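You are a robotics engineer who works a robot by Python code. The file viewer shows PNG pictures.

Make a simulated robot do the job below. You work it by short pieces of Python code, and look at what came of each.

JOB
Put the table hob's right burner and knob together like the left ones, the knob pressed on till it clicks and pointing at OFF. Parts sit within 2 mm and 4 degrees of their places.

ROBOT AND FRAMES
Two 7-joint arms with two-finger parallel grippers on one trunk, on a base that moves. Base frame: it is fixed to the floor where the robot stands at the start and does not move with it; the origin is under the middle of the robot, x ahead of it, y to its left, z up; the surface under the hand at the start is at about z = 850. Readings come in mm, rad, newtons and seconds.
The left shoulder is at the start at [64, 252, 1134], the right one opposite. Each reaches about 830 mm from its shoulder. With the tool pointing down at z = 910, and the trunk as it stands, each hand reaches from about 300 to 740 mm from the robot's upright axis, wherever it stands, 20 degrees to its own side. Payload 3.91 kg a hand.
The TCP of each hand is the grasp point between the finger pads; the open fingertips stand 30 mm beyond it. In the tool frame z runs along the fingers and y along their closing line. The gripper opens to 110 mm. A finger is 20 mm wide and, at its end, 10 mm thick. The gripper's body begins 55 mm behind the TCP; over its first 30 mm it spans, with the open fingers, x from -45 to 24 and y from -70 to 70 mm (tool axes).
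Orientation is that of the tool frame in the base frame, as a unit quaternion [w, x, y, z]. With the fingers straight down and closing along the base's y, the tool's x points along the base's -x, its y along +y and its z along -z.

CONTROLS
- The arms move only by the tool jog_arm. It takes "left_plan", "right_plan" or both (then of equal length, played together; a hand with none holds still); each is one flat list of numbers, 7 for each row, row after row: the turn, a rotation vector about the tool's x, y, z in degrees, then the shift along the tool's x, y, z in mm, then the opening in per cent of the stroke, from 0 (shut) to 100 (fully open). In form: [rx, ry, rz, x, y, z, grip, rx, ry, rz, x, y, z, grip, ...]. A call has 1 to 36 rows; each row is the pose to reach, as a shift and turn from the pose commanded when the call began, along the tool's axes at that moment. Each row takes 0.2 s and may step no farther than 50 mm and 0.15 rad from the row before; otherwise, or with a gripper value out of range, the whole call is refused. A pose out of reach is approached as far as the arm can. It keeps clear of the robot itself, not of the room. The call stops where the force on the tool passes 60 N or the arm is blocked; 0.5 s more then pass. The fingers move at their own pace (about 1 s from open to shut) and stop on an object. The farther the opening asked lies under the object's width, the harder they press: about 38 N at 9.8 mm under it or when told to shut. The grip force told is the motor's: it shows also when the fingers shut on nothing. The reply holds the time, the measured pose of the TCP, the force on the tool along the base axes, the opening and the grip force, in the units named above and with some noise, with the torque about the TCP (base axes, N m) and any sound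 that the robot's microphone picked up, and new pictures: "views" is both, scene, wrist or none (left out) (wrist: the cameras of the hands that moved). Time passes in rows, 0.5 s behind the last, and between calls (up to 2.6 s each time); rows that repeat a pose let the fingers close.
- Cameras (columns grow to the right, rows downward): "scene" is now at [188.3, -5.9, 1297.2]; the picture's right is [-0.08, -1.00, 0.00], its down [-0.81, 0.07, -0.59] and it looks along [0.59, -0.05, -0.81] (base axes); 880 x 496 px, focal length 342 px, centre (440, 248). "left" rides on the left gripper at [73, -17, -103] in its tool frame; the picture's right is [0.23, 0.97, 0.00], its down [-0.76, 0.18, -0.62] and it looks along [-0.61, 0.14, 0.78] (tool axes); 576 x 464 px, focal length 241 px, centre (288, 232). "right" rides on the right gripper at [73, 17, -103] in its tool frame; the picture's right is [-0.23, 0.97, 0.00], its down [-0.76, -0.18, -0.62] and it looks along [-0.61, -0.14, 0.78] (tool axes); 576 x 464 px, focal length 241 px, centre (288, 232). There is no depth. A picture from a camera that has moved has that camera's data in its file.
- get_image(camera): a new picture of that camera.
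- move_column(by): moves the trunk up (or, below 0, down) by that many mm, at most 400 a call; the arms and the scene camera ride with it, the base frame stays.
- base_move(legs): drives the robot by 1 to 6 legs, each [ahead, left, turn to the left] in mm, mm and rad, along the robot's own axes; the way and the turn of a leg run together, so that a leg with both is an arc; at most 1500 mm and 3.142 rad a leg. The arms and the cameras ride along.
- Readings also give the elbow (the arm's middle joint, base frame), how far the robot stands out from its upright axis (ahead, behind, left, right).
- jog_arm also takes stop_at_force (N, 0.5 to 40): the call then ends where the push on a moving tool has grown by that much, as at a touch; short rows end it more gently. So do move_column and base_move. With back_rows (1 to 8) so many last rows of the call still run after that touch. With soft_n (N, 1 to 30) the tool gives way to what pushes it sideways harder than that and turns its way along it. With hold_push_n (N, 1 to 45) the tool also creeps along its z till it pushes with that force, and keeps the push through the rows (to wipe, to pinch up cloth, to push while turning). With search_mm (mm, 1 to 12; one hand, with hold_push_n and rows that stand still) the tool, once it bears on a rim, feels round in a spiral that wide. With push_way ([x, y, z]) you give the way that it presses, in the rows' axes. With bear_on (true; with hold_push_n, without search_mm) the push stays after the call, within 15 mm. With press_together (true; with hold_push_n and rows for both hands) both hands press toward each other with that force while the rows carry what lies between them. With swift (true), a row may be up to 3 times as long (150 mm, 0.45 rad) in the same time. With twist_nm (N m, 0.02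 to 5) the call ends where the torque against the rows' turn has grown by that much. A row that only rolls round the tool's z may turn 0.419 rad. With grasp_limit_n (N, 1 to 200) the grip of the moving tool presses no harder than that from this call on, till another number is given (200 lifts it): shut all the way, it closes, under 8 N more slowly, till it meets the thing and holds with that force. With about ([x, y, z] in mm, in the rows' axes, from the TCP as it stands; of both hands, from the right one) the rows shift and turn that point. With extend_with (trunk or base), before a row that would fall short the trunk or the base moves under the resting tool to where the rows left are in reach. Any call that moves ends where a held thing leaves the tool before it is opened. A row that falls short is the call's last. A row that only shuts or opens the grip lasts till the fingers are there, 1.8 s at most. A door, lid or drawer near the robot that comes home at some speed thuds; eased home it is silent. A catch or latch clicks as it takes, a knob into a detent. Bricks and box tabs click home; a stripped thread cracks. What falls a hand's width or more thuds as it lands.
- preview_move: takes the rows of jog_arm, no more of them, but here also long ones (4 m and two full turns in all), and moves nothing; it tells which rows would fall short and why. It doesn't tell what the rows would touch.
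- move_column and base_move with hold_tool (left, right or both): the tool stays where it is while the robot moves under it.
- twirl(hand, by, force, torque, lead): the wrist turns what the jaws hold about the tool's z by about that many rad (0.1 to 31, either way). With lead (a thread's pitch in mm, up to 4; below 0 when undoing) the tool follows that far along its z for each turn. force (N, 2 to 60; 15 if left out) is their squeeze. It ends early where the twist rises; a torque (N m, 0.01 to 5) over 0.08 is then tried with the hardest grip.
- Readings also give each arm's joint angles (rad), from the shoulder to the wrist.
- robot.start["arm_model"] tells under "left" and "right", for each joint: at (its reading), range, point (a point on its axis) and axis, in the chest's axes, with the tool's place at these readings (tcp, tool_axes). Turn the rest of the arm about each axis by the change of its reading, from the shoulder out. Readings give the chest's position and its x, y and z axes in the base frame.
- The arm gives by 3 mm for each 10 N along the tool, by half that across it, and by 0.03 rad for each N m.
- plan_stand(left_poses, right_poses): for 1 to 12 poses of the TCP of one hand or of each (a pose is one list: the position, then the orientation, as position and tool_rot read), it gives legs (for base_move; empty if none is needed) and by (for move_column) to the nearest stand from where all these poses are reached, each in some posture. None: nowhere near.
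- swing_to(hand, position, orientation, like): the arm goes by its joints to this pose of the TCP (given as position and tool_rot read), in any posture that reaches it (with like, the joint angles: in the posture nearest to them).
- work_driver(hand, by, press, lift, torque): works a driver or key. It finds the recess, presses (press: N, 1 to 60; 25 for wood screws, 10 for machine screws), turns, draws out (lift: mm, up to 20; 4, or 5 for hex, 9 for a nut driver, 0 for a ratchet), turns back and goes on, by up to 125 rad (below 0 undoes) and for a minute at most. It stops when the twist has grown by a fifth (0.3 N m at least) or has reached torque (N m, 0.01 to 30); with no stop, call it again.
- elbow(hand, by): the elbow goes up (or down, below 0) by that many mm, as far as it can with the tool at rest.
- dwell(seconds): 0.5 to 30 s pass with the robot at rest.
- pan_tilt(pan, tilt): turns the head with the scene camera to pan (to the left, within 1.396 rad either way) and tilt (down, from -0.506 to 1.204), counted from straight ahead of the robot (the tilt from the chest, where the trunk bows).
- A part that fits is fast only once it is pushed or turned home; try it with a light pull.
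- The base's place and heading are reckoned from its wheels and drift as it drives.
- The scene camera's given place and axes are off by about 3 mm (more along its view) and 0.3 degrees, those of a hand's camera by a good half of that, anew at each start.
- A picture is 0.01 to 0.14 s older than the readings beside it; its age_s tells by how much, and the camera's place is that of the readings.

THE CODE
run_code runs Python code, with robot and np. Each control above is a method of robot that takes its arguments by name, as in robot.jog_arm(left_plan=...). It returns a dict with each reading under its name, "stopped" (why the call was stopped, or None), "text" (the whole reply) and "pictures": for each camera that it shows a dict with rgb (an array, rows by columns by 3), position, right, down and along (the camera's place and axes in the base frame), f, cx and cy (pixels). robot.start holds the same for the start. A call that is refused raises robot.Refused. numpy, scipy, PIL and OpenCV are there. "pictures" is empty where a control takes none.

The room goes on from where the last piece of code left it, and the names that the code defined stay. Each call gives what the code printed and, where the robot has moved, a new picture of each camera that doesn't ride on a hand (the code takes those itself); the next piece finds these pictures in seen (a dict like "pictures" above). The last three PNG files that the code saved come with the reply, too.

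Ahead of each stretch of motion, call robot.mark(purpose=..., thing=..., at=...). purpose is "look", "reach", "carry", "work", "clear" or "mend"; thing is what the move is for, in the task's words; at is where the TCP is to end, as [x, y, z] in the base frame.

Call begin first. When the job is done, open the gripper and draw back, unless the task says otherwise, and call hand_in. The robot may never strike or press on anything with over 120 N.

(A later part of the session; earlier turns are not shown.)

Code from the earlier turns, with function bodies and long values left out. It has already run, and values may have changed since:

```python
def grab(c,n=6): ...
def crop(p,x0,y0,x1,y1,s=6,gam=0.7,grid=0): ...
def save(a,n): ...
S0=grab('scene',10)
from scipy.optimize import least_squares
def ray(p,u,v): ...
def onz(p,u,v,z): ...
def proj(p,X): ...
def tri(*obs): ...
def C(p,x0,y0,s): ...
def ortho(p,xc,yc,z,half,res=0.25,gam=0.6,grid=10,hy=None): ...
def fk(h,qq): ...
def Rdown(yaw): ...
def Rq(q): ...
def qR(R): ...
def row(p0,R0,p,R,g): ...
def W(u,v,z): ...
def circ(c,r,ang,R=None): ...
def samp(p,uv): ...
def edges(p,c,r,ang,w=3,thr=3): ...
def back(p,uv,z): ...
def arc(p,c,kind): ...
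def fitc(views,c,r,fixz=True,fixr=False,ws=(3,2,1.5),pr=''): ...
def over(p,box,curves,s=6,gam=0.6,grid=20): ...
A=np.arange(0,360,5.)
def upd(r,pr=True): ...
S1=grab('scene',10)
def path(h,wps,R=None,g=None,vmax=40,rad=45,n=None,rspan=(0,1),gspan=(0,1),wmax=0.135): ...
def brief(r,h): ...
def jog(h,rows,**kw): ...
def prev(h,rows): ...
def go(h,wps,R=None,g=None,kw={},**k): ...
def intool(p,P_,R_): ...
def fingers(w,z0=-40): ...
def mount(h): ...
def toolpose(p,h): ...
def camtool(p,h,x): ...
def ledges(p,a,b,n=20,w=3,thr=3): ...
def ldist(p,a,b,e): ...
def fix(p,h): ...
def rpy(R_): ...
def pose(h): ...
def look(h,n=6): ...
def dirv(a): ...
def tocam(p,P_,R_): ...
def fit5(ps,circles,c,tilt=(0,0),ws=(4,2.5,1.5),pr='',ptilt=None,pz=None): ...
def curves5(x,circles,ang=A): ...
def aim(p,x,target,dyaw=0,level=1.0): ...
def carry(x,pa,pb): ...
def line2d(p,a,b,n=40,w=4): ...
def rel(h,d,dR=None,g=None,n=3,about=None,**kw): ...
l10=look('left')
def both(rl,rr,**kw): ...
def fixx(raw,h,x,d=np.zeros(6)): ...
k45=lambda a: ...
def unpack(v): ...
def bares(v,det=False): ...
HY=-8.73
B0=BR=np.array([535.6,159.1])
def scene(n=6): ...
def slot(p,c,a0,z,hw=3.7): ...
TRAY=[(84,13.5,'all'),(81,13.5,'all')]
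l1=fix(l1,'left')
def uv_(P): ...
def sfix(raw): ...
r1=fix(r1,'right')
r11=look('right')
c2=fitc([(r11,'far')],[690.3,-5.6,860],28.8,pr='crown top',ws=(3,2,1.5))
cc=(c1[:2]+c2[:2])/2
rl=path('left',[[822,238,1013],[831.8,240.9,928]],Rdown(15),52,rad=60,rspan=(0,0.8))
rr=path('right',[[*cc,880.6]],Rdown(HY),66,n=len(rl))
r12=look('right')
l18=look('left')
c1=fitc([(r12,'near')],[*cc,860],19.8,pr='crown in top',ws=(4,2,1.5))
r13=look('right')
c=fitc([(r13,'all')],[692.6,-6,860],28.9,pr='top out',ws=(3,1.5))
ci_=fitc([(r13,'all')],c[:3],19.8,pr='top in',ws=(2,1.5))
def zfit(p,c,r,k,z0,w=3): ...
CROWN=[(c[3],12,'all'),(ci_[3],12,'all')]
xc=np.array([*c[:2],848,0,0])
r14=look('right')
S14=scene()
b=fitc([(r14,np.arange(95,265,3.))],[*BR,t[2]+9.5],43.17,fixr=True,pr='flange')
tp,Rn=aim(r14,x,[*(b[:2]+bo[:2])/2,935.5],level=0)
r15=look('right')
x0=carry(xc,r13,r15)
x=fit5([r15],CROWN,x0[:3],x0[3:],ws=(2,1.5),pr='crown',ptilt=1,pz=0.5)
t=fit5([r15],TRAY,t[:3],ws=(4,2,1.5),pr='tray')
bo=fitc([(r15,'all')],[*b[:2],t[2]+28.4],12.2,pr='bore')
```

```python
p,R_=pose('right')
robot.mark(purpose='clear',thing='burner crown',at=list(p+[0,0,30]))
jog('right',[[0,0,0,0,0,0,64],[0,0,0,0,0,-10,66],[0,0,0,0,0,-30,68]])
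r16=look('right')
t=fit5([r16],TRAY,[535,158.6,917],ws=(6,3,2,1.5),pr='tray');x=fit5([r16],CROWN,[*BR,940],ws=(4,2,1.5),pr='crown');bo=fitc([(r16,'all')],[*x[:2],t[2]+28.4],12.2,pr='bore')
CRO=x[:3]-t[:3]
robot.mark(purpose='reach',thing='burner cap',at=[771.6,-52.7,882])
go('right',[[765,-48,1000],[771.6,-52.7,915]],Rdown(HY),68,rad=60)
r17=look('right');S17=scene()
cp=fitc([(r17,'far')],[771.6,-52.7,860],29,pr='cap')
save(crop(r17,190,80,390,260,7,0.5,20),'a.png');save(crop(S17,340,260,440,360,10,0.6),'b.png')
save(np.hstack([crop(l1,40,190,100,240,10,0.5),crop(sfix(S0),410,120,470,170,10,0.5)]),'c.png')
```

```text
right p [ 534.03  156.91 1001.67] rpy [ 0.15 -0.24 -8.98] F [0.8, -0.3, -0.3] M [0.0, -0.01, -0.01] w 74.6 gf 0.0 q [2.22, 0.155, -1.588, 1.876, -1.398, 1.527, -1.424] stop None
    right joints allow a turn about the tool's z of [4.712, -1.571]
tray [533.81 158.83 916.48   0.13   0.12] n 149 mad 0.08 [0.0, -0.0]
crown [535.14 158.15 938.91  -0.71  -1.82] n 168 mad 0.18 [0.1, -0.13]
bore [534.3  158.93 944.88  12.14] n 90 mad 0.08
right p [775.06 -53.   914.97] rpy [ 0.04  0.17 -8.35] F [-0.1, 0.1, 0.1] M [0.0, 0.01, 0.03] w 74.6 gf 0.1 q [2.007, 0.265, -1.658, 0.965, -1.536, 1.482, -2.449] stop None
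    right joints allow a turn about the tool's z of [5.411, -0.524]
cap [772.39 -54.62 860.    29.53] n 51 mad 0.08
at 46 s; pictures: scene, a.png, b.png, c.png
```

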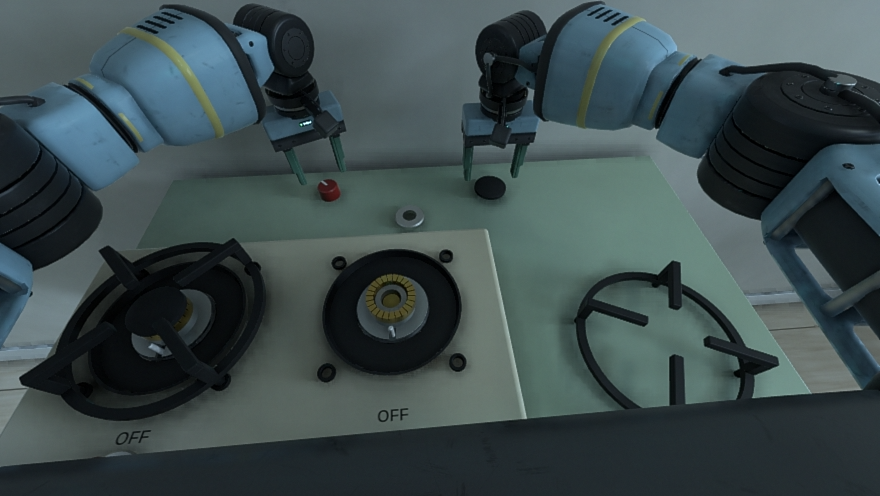

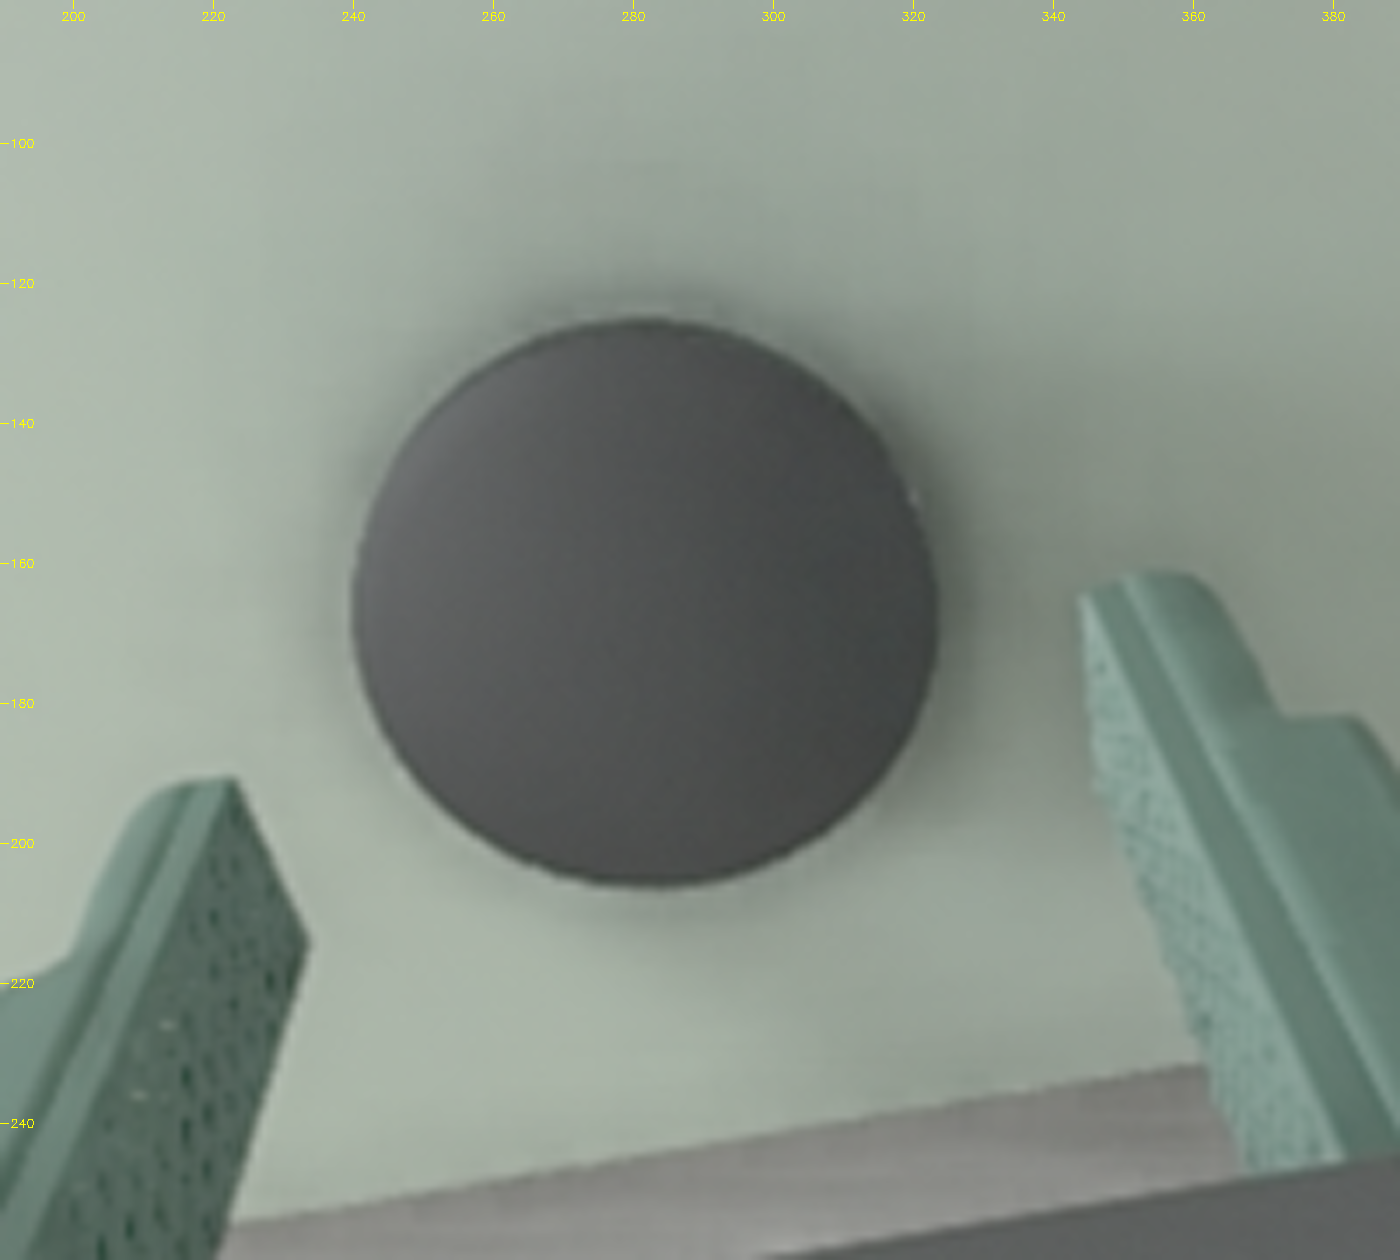

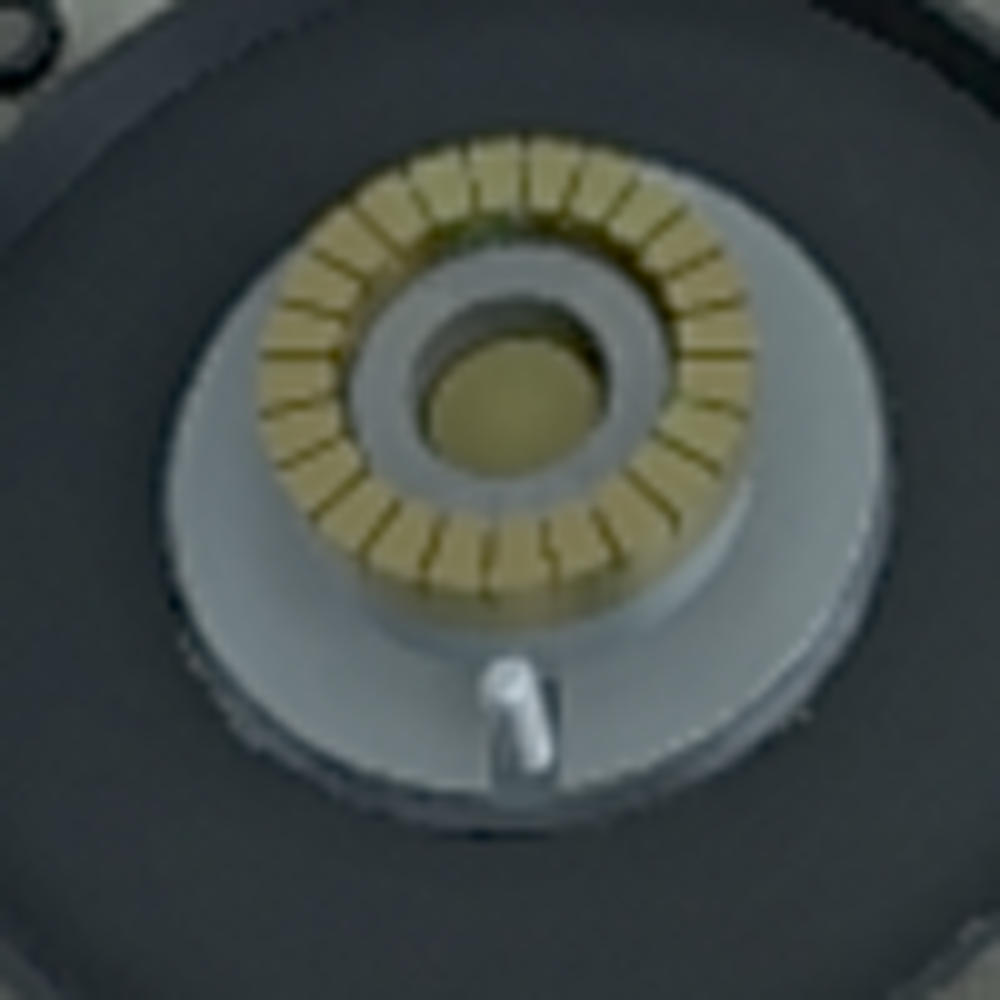

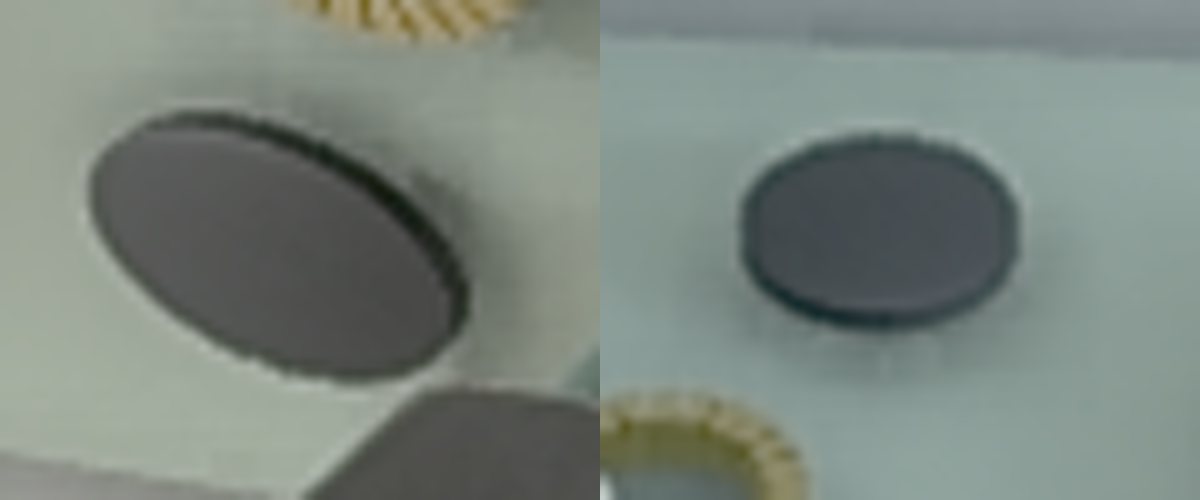

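```python
l10=fix(l10,'left');s1_=sfix(S1)
vs=[r17,l1,r1,s1_,S17,l10]
ct=fitc([(p,'far') for p in vs],[772,-53.5,860],29.4,fixz=False,pr='top')
cb=fitc([(p,'near') for p in vs+[r11]],[772,-53.5,855],29.4,fixz=False,pr='bottom')
for n,p in zip('r17 l1 r1 s1 S17 l10'.split(),vs):
    c=fitc([(p,'far')],[772,-53.5,860],29.5,fixr=True);print(n,c,zfit(p,c,29.5,'near',855))
# left burner: cap edge height over its tray
for n,p in(('l1',l1),('l10',l10),('s1',s1_),('S17',S17)):
    tl=fitc([(p,'far' if n[0] in 'sS' else 'all')],[575.2,417.1,930.5],84,fixr=True)
    for z in(957,):
        c=fitc([(p,'far')],[*tl[:2],z],29.5,ws=(4,2,1.5));print(n,tl,c,zfit(p,tl,29.5,'far',957))
save(crop(r11,230,215,310,275,14,0.5,10),'a.png')
```

```text
top [771.9  -52.89 860.53  28.84] n 277 mad 0.29
bottom [772.91 -53.44 853.72  29.22] n 306 mad 0.31
r17 [772.41 -54.63 860.    29.5 ] 855.0051754547659
l1 [772.05 -52.87 860.    29.5 ] 854.8572169822638
r1 [771.74 -52.14 860.    29.5 ] 856.9406067001797
s1 [771.72 -52.94 860.    29.5 ] 855.4335109950711
S17 [771.5 -53.  860.   29.5] 855.6771699945629
l10 [770.68 -51.2  860.    29.5 ] 855.1748469705548
l1 [575.54 417.26 930.5   84.  ] [572.79 414.64 957.    34.09] 959.2166861895932
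l10 [574.6  417.71 930.5   84.  ] [572.43 416.38 957.    32.54] 958.5023366031409
s1 [575.28 417.3  930.5   84.  ] [576.48 418.3  957.    29.81] 958.6522790617256
S17 [575.25 417.18 930.5   84.  ] [576.41 418.45 957.    29.71] 958.7419243462369
at 46 s; pictures: a.png
```

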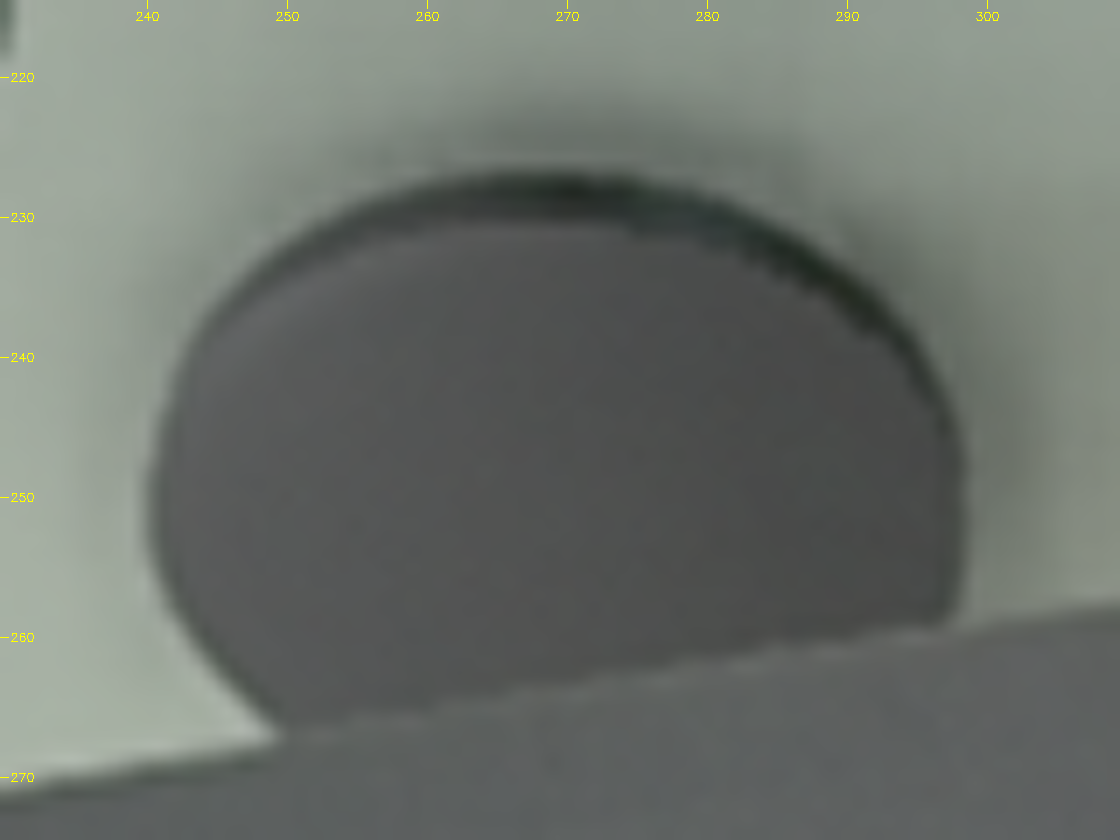

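```python
pg=np.array([772.4,-54.6,884.8])
robot.mark(purpose='reach',thing='burner cap',at=list(pg))
go('right',[pg],Rdown(HY),66,n=4)
r18=look('right');c=fitc([(r18,'far')],[*pg[:2],860],29.5,pr='cap',ws=(5,2,1.5));print(c[:3]-r18['P'])
if np.linalg.norm(c[:2]-r18['P'][:2])<2.5 and r18['P'][2]<886.3:
    jog('right',[[0,0,0,0,0,0,43]]*2)
r19=look('right');c=fitc([(r19,'far')],[*c[:2],860],29.5,pr='cap',ws=(3,2,1.5));print(c[:3]-r19['P'],zfit(r19,c,c[3],'near',855))
save(crop(r19,190,90,390,270,7,0.6,20),'a.png')
```

```text
right p [770.69 -52.66 884.34] rpy [ 0.1  0.1 -8.8] F [-0.2, -0.1, 0.3] M [0.0, 0.01, -0.02] w 71.7 gf 0.1 q [1.962, 0.269, -1.672, 0.974, -1.559, 1.435, -2.435] stop None
    right joints allow a turn about the tool's z of [5.411, -0.524]
cap [771.64 -54.01 860.    29.45] n 51 mad 0.01
[  0.95  -1.35 -24.34]
right p [770.16 -53.82 884.9 ] rpy [ 0.16  0.2  -8.96] F [-0.7, -0.5, 0.0] M [-0.02, -0.04, -0.05] w 57.8 gf 38.1 q [1.962, 0.269, -1.672, 0.976, -1.557, 1.435, -2.433] stop None
    left_mean force [0.05, -0.4, -0.02]
    right_mean force [0.13, 0.01, 0.06]
    right joints allow a turn about the tool's z of [5.411, -0.524]
cap [770.94 -53.96 860.    29.37] n 51 mad 0.08
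[  0.78  -0.14 -24.9 ] 854.9329000140106
at 49 s; pictures: scene, a.png
```

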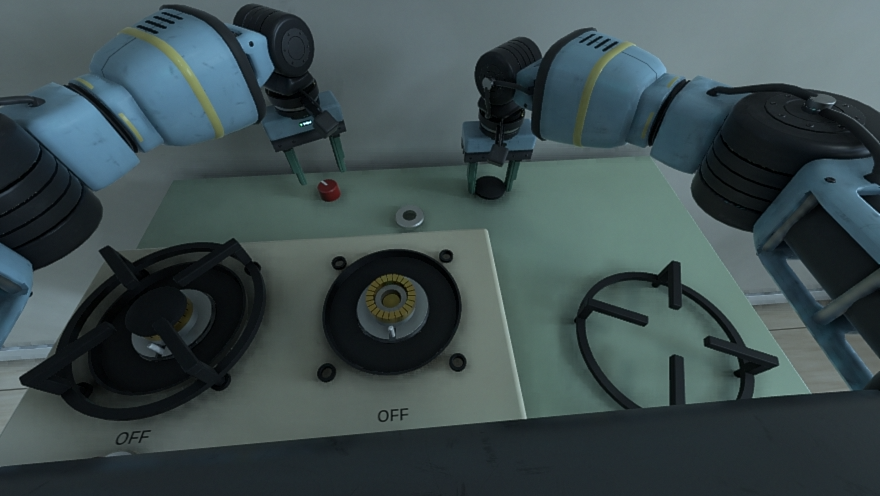

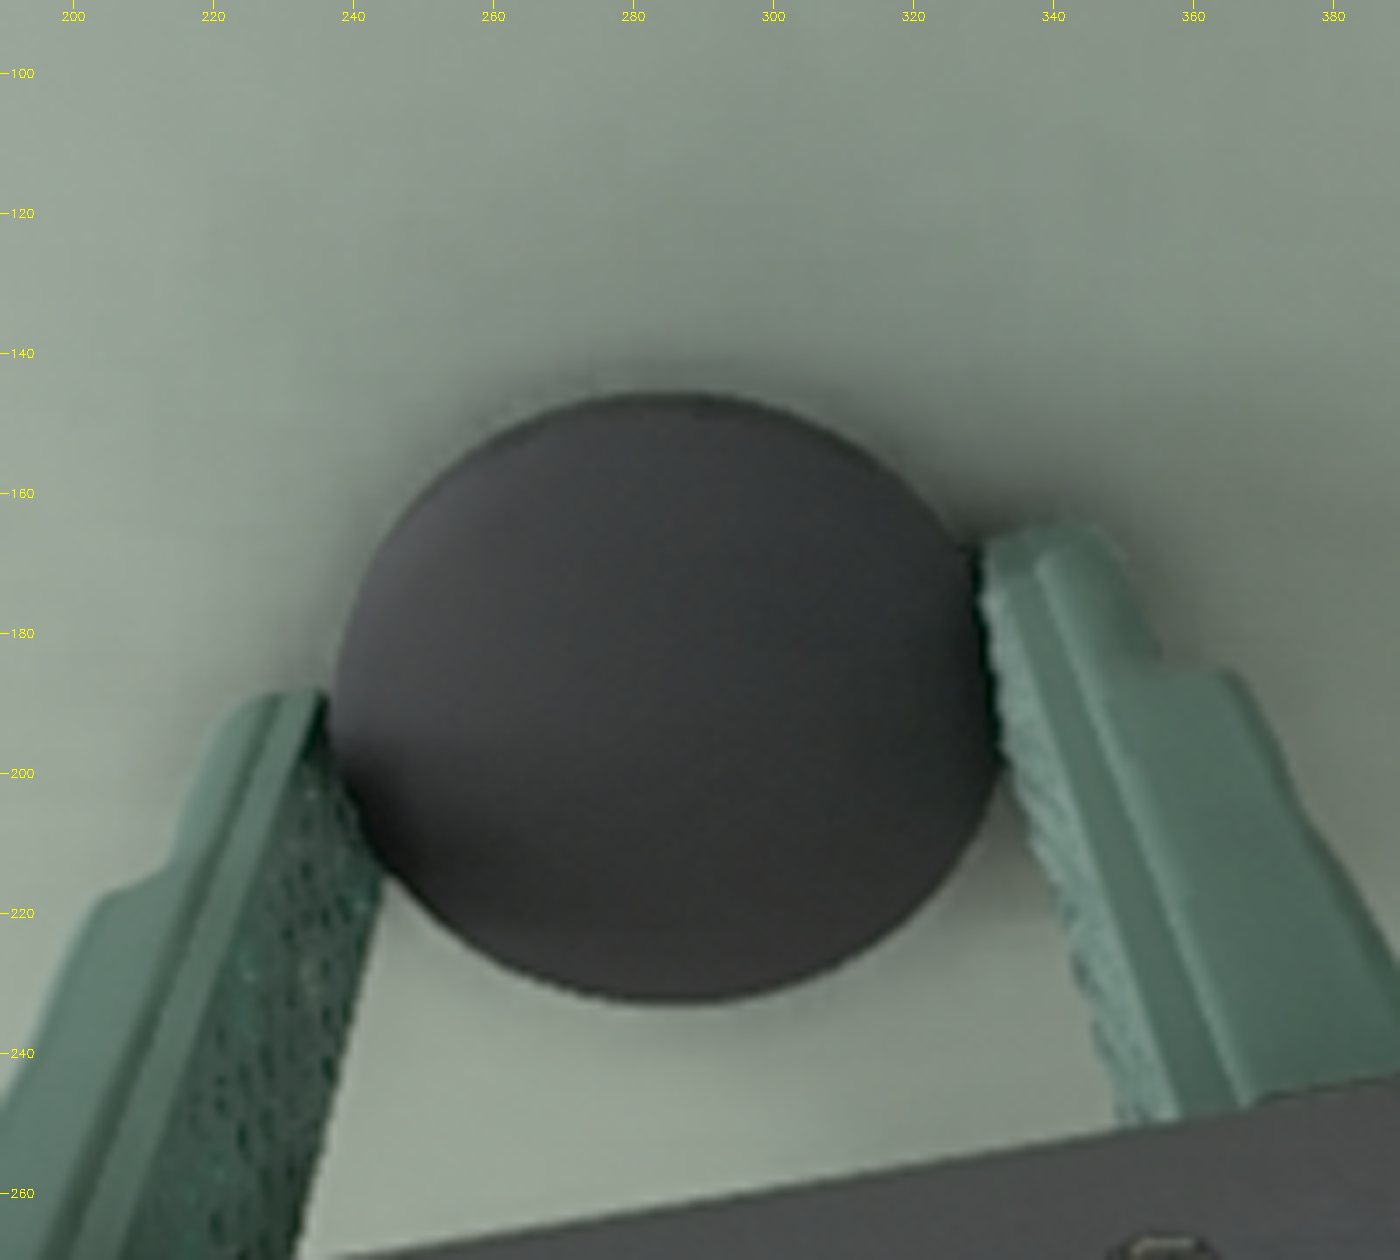

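```python
t=fit5([r16],TRAY,[533.8,158.8,916.5],ws=(2,1.5));k_=fitc([(r16,'all')],[535,158.2,t[2]+34.5],29,pr='crown');CRO=k_[:2]-t[:2];print(CRO)
ts=fitc([(S17,'far')],[535,158.6,930.5],84,fixr=True);ks=fitc([(S17,'far')],[535.6,158.6,951.5],29,fixr=True);print(ks-ts)
xcap=np.array([*fitc([(r19,'far')],[*c[:2],859.5],29.5,fixr=True)[:3],0,0])
tp,Rn=aim(r19,xcap,[*(np.array([535.07,158.6])+CRO),970])
robot.mark(purpose='carry',thing='burner cap',at=list(tp-[0,0,12]))
go('right',[r19['P']+[-15,12,135],tp+[8,-8,24],tp],Rn,43,rad=65,vmax=38)
r20=look('right');S20=scene()
x0=carry(xcap,r19,r20);print(x0);c=fitc([(r20,'near')],x0[:3]-[0,0,5],29.5,pr='cap under',ws=(2,1.5));fitc([(r19,'near')],xcap[:3]-[0,0,5],29.5,pr='(was) %s'%xcap[:2],ws=(2,1.5))
t=fit5([r20],TRAY,[535.07,158.6,917],ws=(6,3,2,1.5),pr='tray')
k_=fitc([(r20,'near')],[*(t[:2]+CRO),t[2]+34.5],29,fixr=True,pr='crown',ws=(1.5,1.2))
save(over(r20,(190,80,390,260),[circ(x0[:3],29.5,A),circ([*(t[:2]+CRO),t[2]+34.5],29,A)],7,0.6),'a.png')
save(crop(S20,340,250,440,350,10,0.6),'b.png')
```

```text
crown [535.06 158.19 950.98  29.37] n 85 mad 0.11
[ 1.25 -0.64]
[  2.17  -0.17  21.   -55.  ]
right p [536.11 158.27 992.9 ] rpy [-0.01  0.08 -8.77] F [0.2, 0.2, -2.2] M [0.02, 0.03, -0.01] w 57.8 gf 37.7 q [2.206, 0.147, -1.6, 1.869, -1.41, 1.515, -1.424] stop None
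    right joints allow a turn about the tool's z of [4.712, -1.571]
[537.18 157.93 967.5   -0.19  -0.09]
cap under [536.76 157.8  962.5   29.32] n 46 mad 0.07
(was) [771.19 -54.08] [770.99 -54.16 854.5   29.36] n 49 mad 0.05
tray [535.33 156.78 917.91  -0.22  -2.15] n 134 mad 0.14 [0.01, -0.01]
crown [536.01 156.59 952.41  29.  ] n 45 mad 0.06
at 52 s; pictures: scene, a.png, b.png
```

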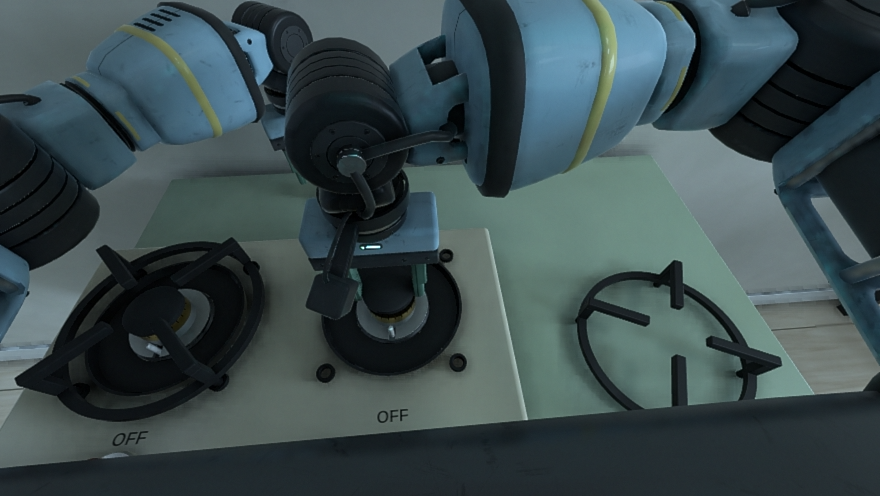

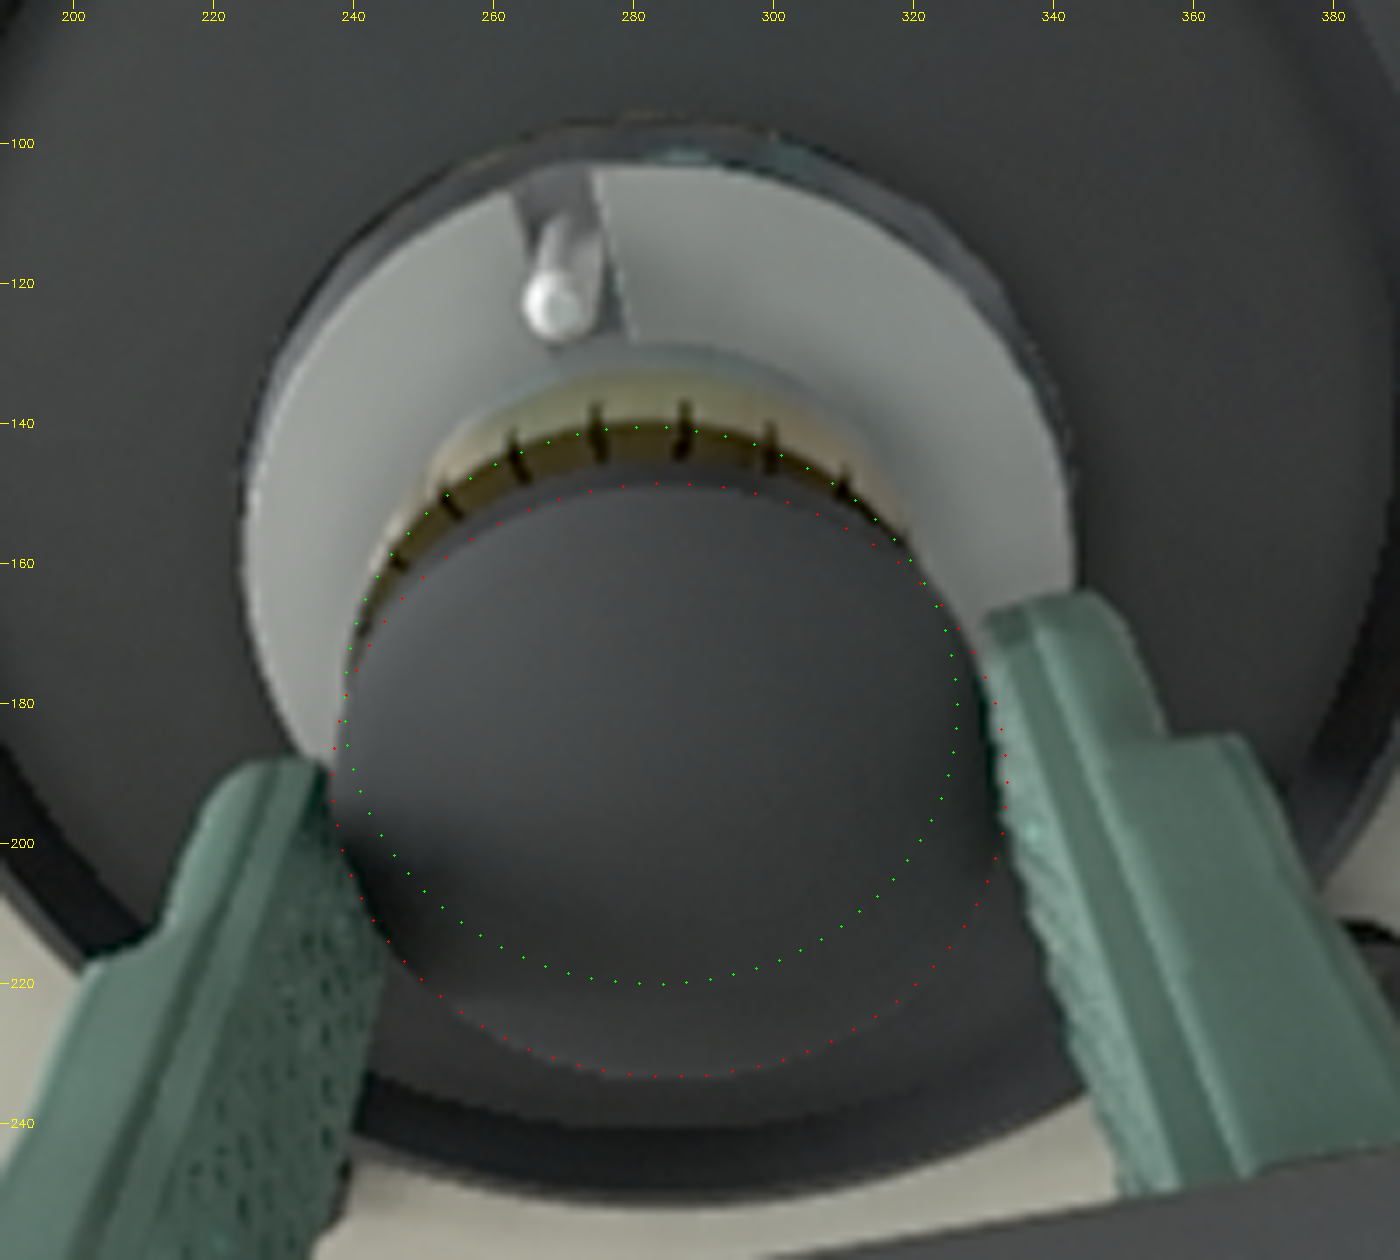

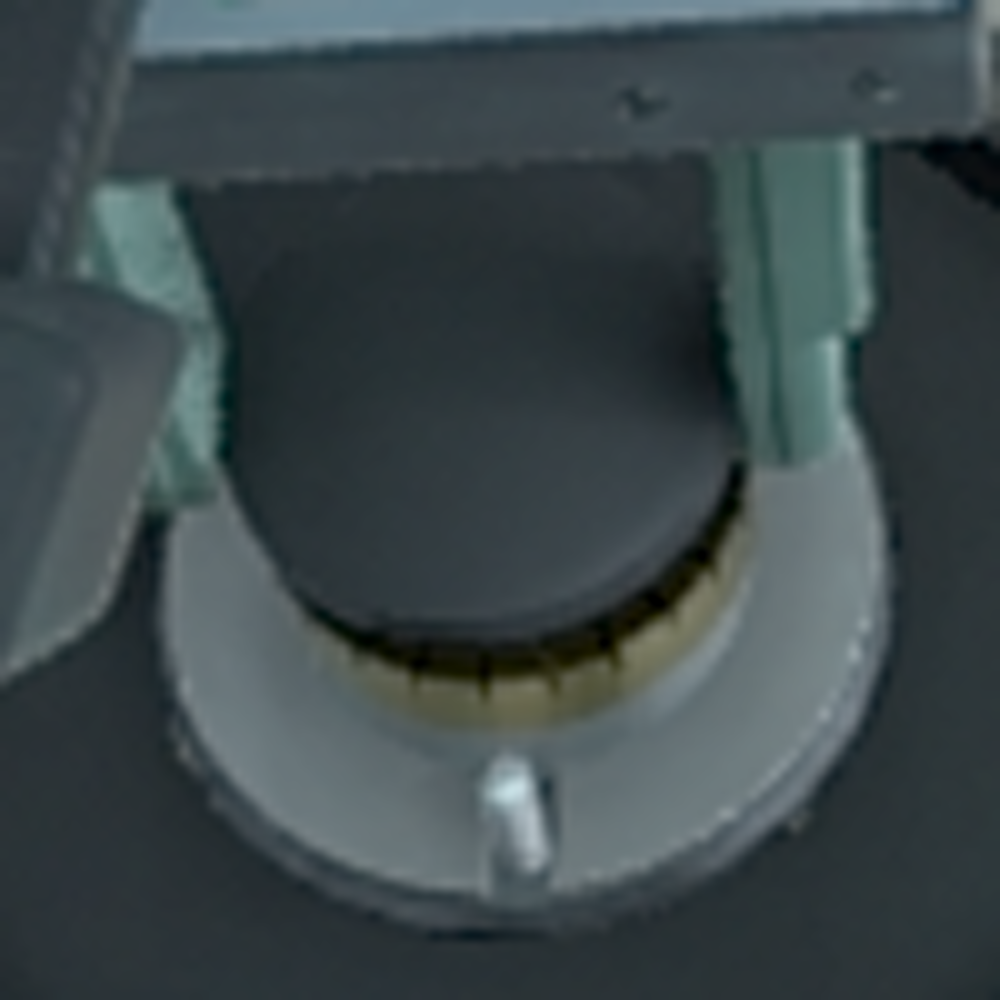

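```python
p,R_=pose('right')
go('right',[p+[-1.0,-1.2,-1.5],p+[-1.0,-1.2,-14]],R_,43,n=7,rad=1,kw=dict(stop_at_force=7))
r21=look('right');S21=scene()
x0=carry(xcap,r19,r21);print(x0);c=fitc([(r21,'near')],x0[:3]-[0,0,5],29.5,pr='cap under',ws=(2,1.5))
t=fit5([r21],TRAY,[535.3,157.5,917],ws=(4,2,1.5),pr='tray',ptilt=0.1)
save(over(r21,(190,80,390,260),[circ(x0[:3],29.5,A)],7,0.6),'a.png')
save(crop(S21,340,250,440,350,10,0.6),'b.png')
```

```text
right p [535.35 157.6  984.28] rpy [ 0.01  0.17 -8.79] F [0.6, 0.1, -1.8] M [0.01, -0.02, 0.0] w 57.8 gf 38.2 q [2.192, 0.15, -1.613, 1.881, -1.428, 1.506, -1.419] stop stopped in row 7 (right hand): the force on the tool changed by as much as was asked; the commanded pose now lies on the row's line, as far along as the tool got
    right joints allow a turn about the tool's z of [4.538, -1.571]
    stopped in row 7 (right hand) the force on the tool changed by as much as was asked; the commanded pose now lies on the row's line, as far along as the tool got
[536.38 157.28 958.88  -0.16  -0.  ]
cap under [536.16 157.19 953.88  29.32] n 50 mad 0.07
tray [535.51 157.88 917.22  -0.     0.01] n 149 mad 0.07 [0.01, 0.0]
at 54 s; pictures: scene, a.png, b.png
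```

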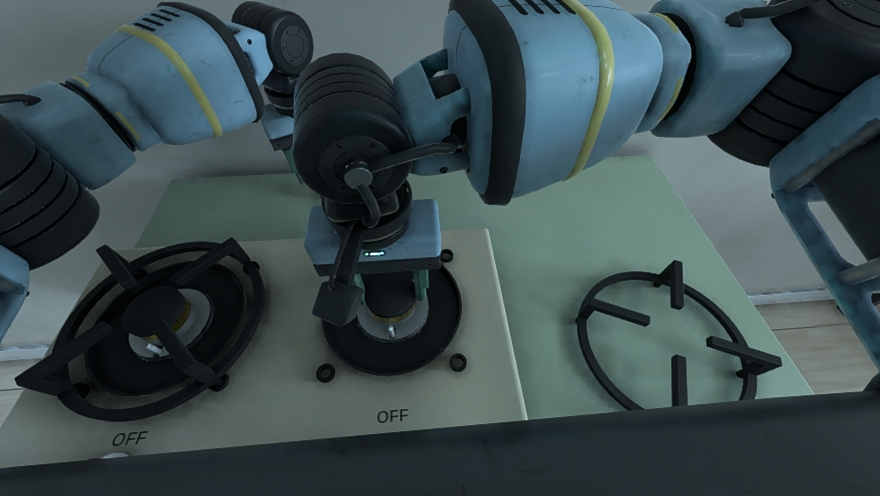

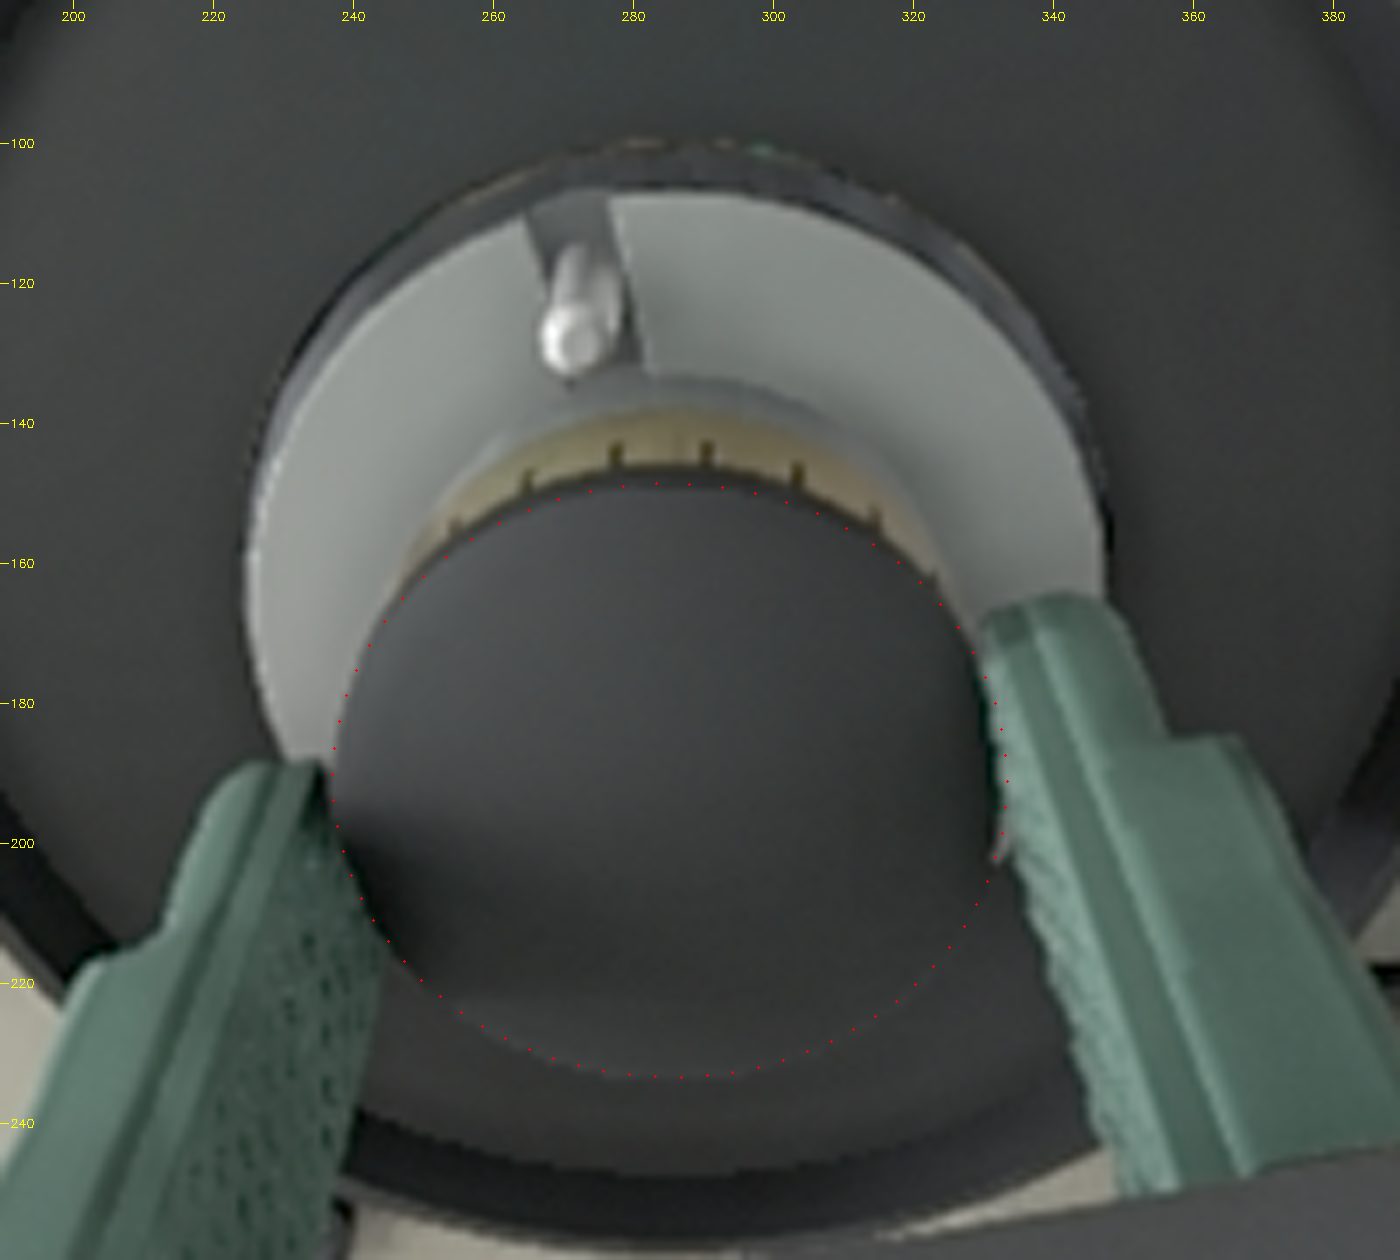

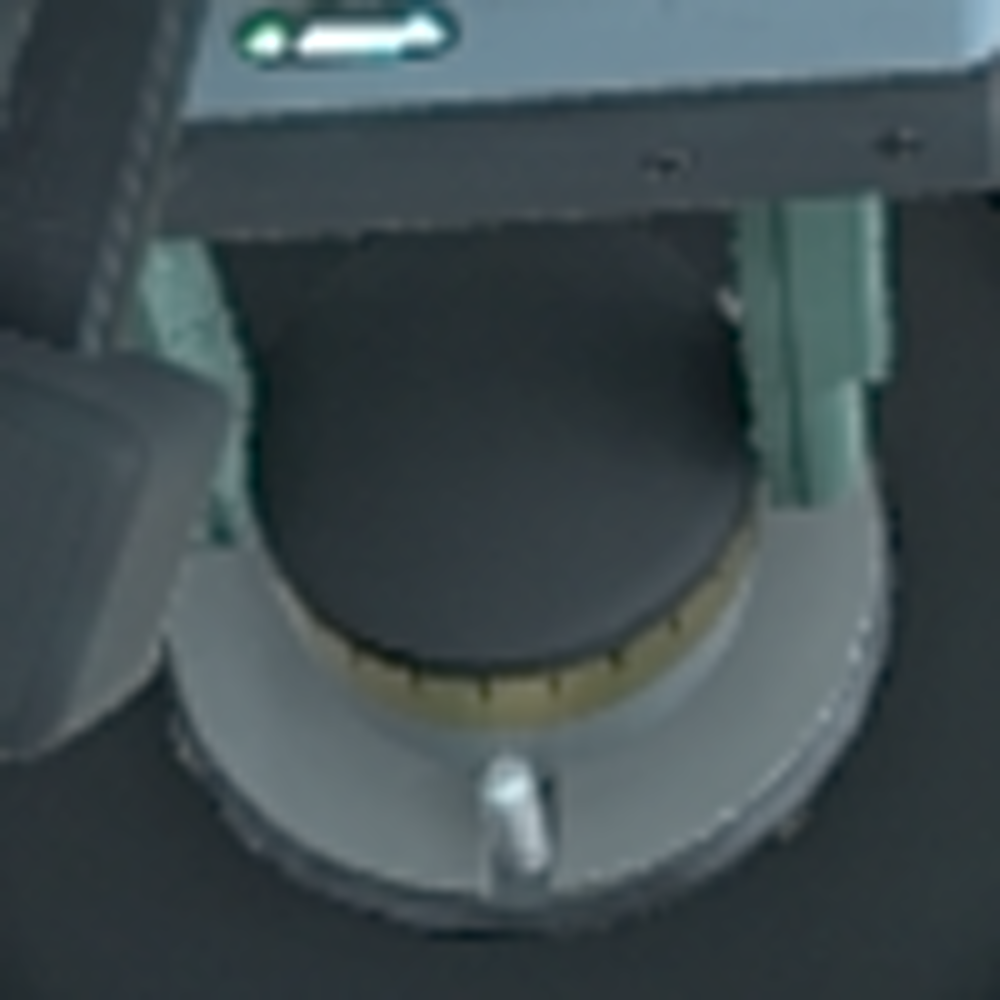

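```python
p,R_=pose('right')
robot.mark(purpose='clear',thing='burner cap',at=list(p+[0,0,28]))
jog('right',[[0,0,0,0,0,0,65],[0,0,0,0,0,-10,65],[0,0,0,0,0,-28,65]])
r22=look('right');S22=scene()
t=fit5([r22],TRAY,[535.3,157.9,917],ws=(5,3,2,1.5),pr='tray',ptilt=0.1)
fitc([(r22,'near')],[*(t[:2]+CRO),t[2]+36.3],29.4,pr='cap under',ws=(2,1.5))
GC=np.array([434,-179.5])
for n,p in(('r1',r1),('S22',S22)): save(ortho(p,*GC,905,130,0.25,0.5,20),n+'.png')
save(crop(r22,150,0,430,270,5,0.5,20),'a.png')
```

```text
right p [ 532.94  157.32 1011.07] rpy [ 0.09  0.16 -8.9 ] F [0.6, -0.5, -0.1] M [-0.01, 0.0, 0.05] w 71.9 gf 0.1 q [2.231, 0.152, -1.567, 1.871, -1.377, 1.545, -1.424] stop None
    right joints allow a turn about the tool's z of [4.712, -1.571]
tray [534.06 157.71 916.58   0.     0.01] n 143 mad 0.08 [0.01, -0.04]
cap under [535.04 156.92 952.88  29.39] n 50 mad 0.07
at 55 s; pictures: scene, r1.png, S22.png, a.png
```

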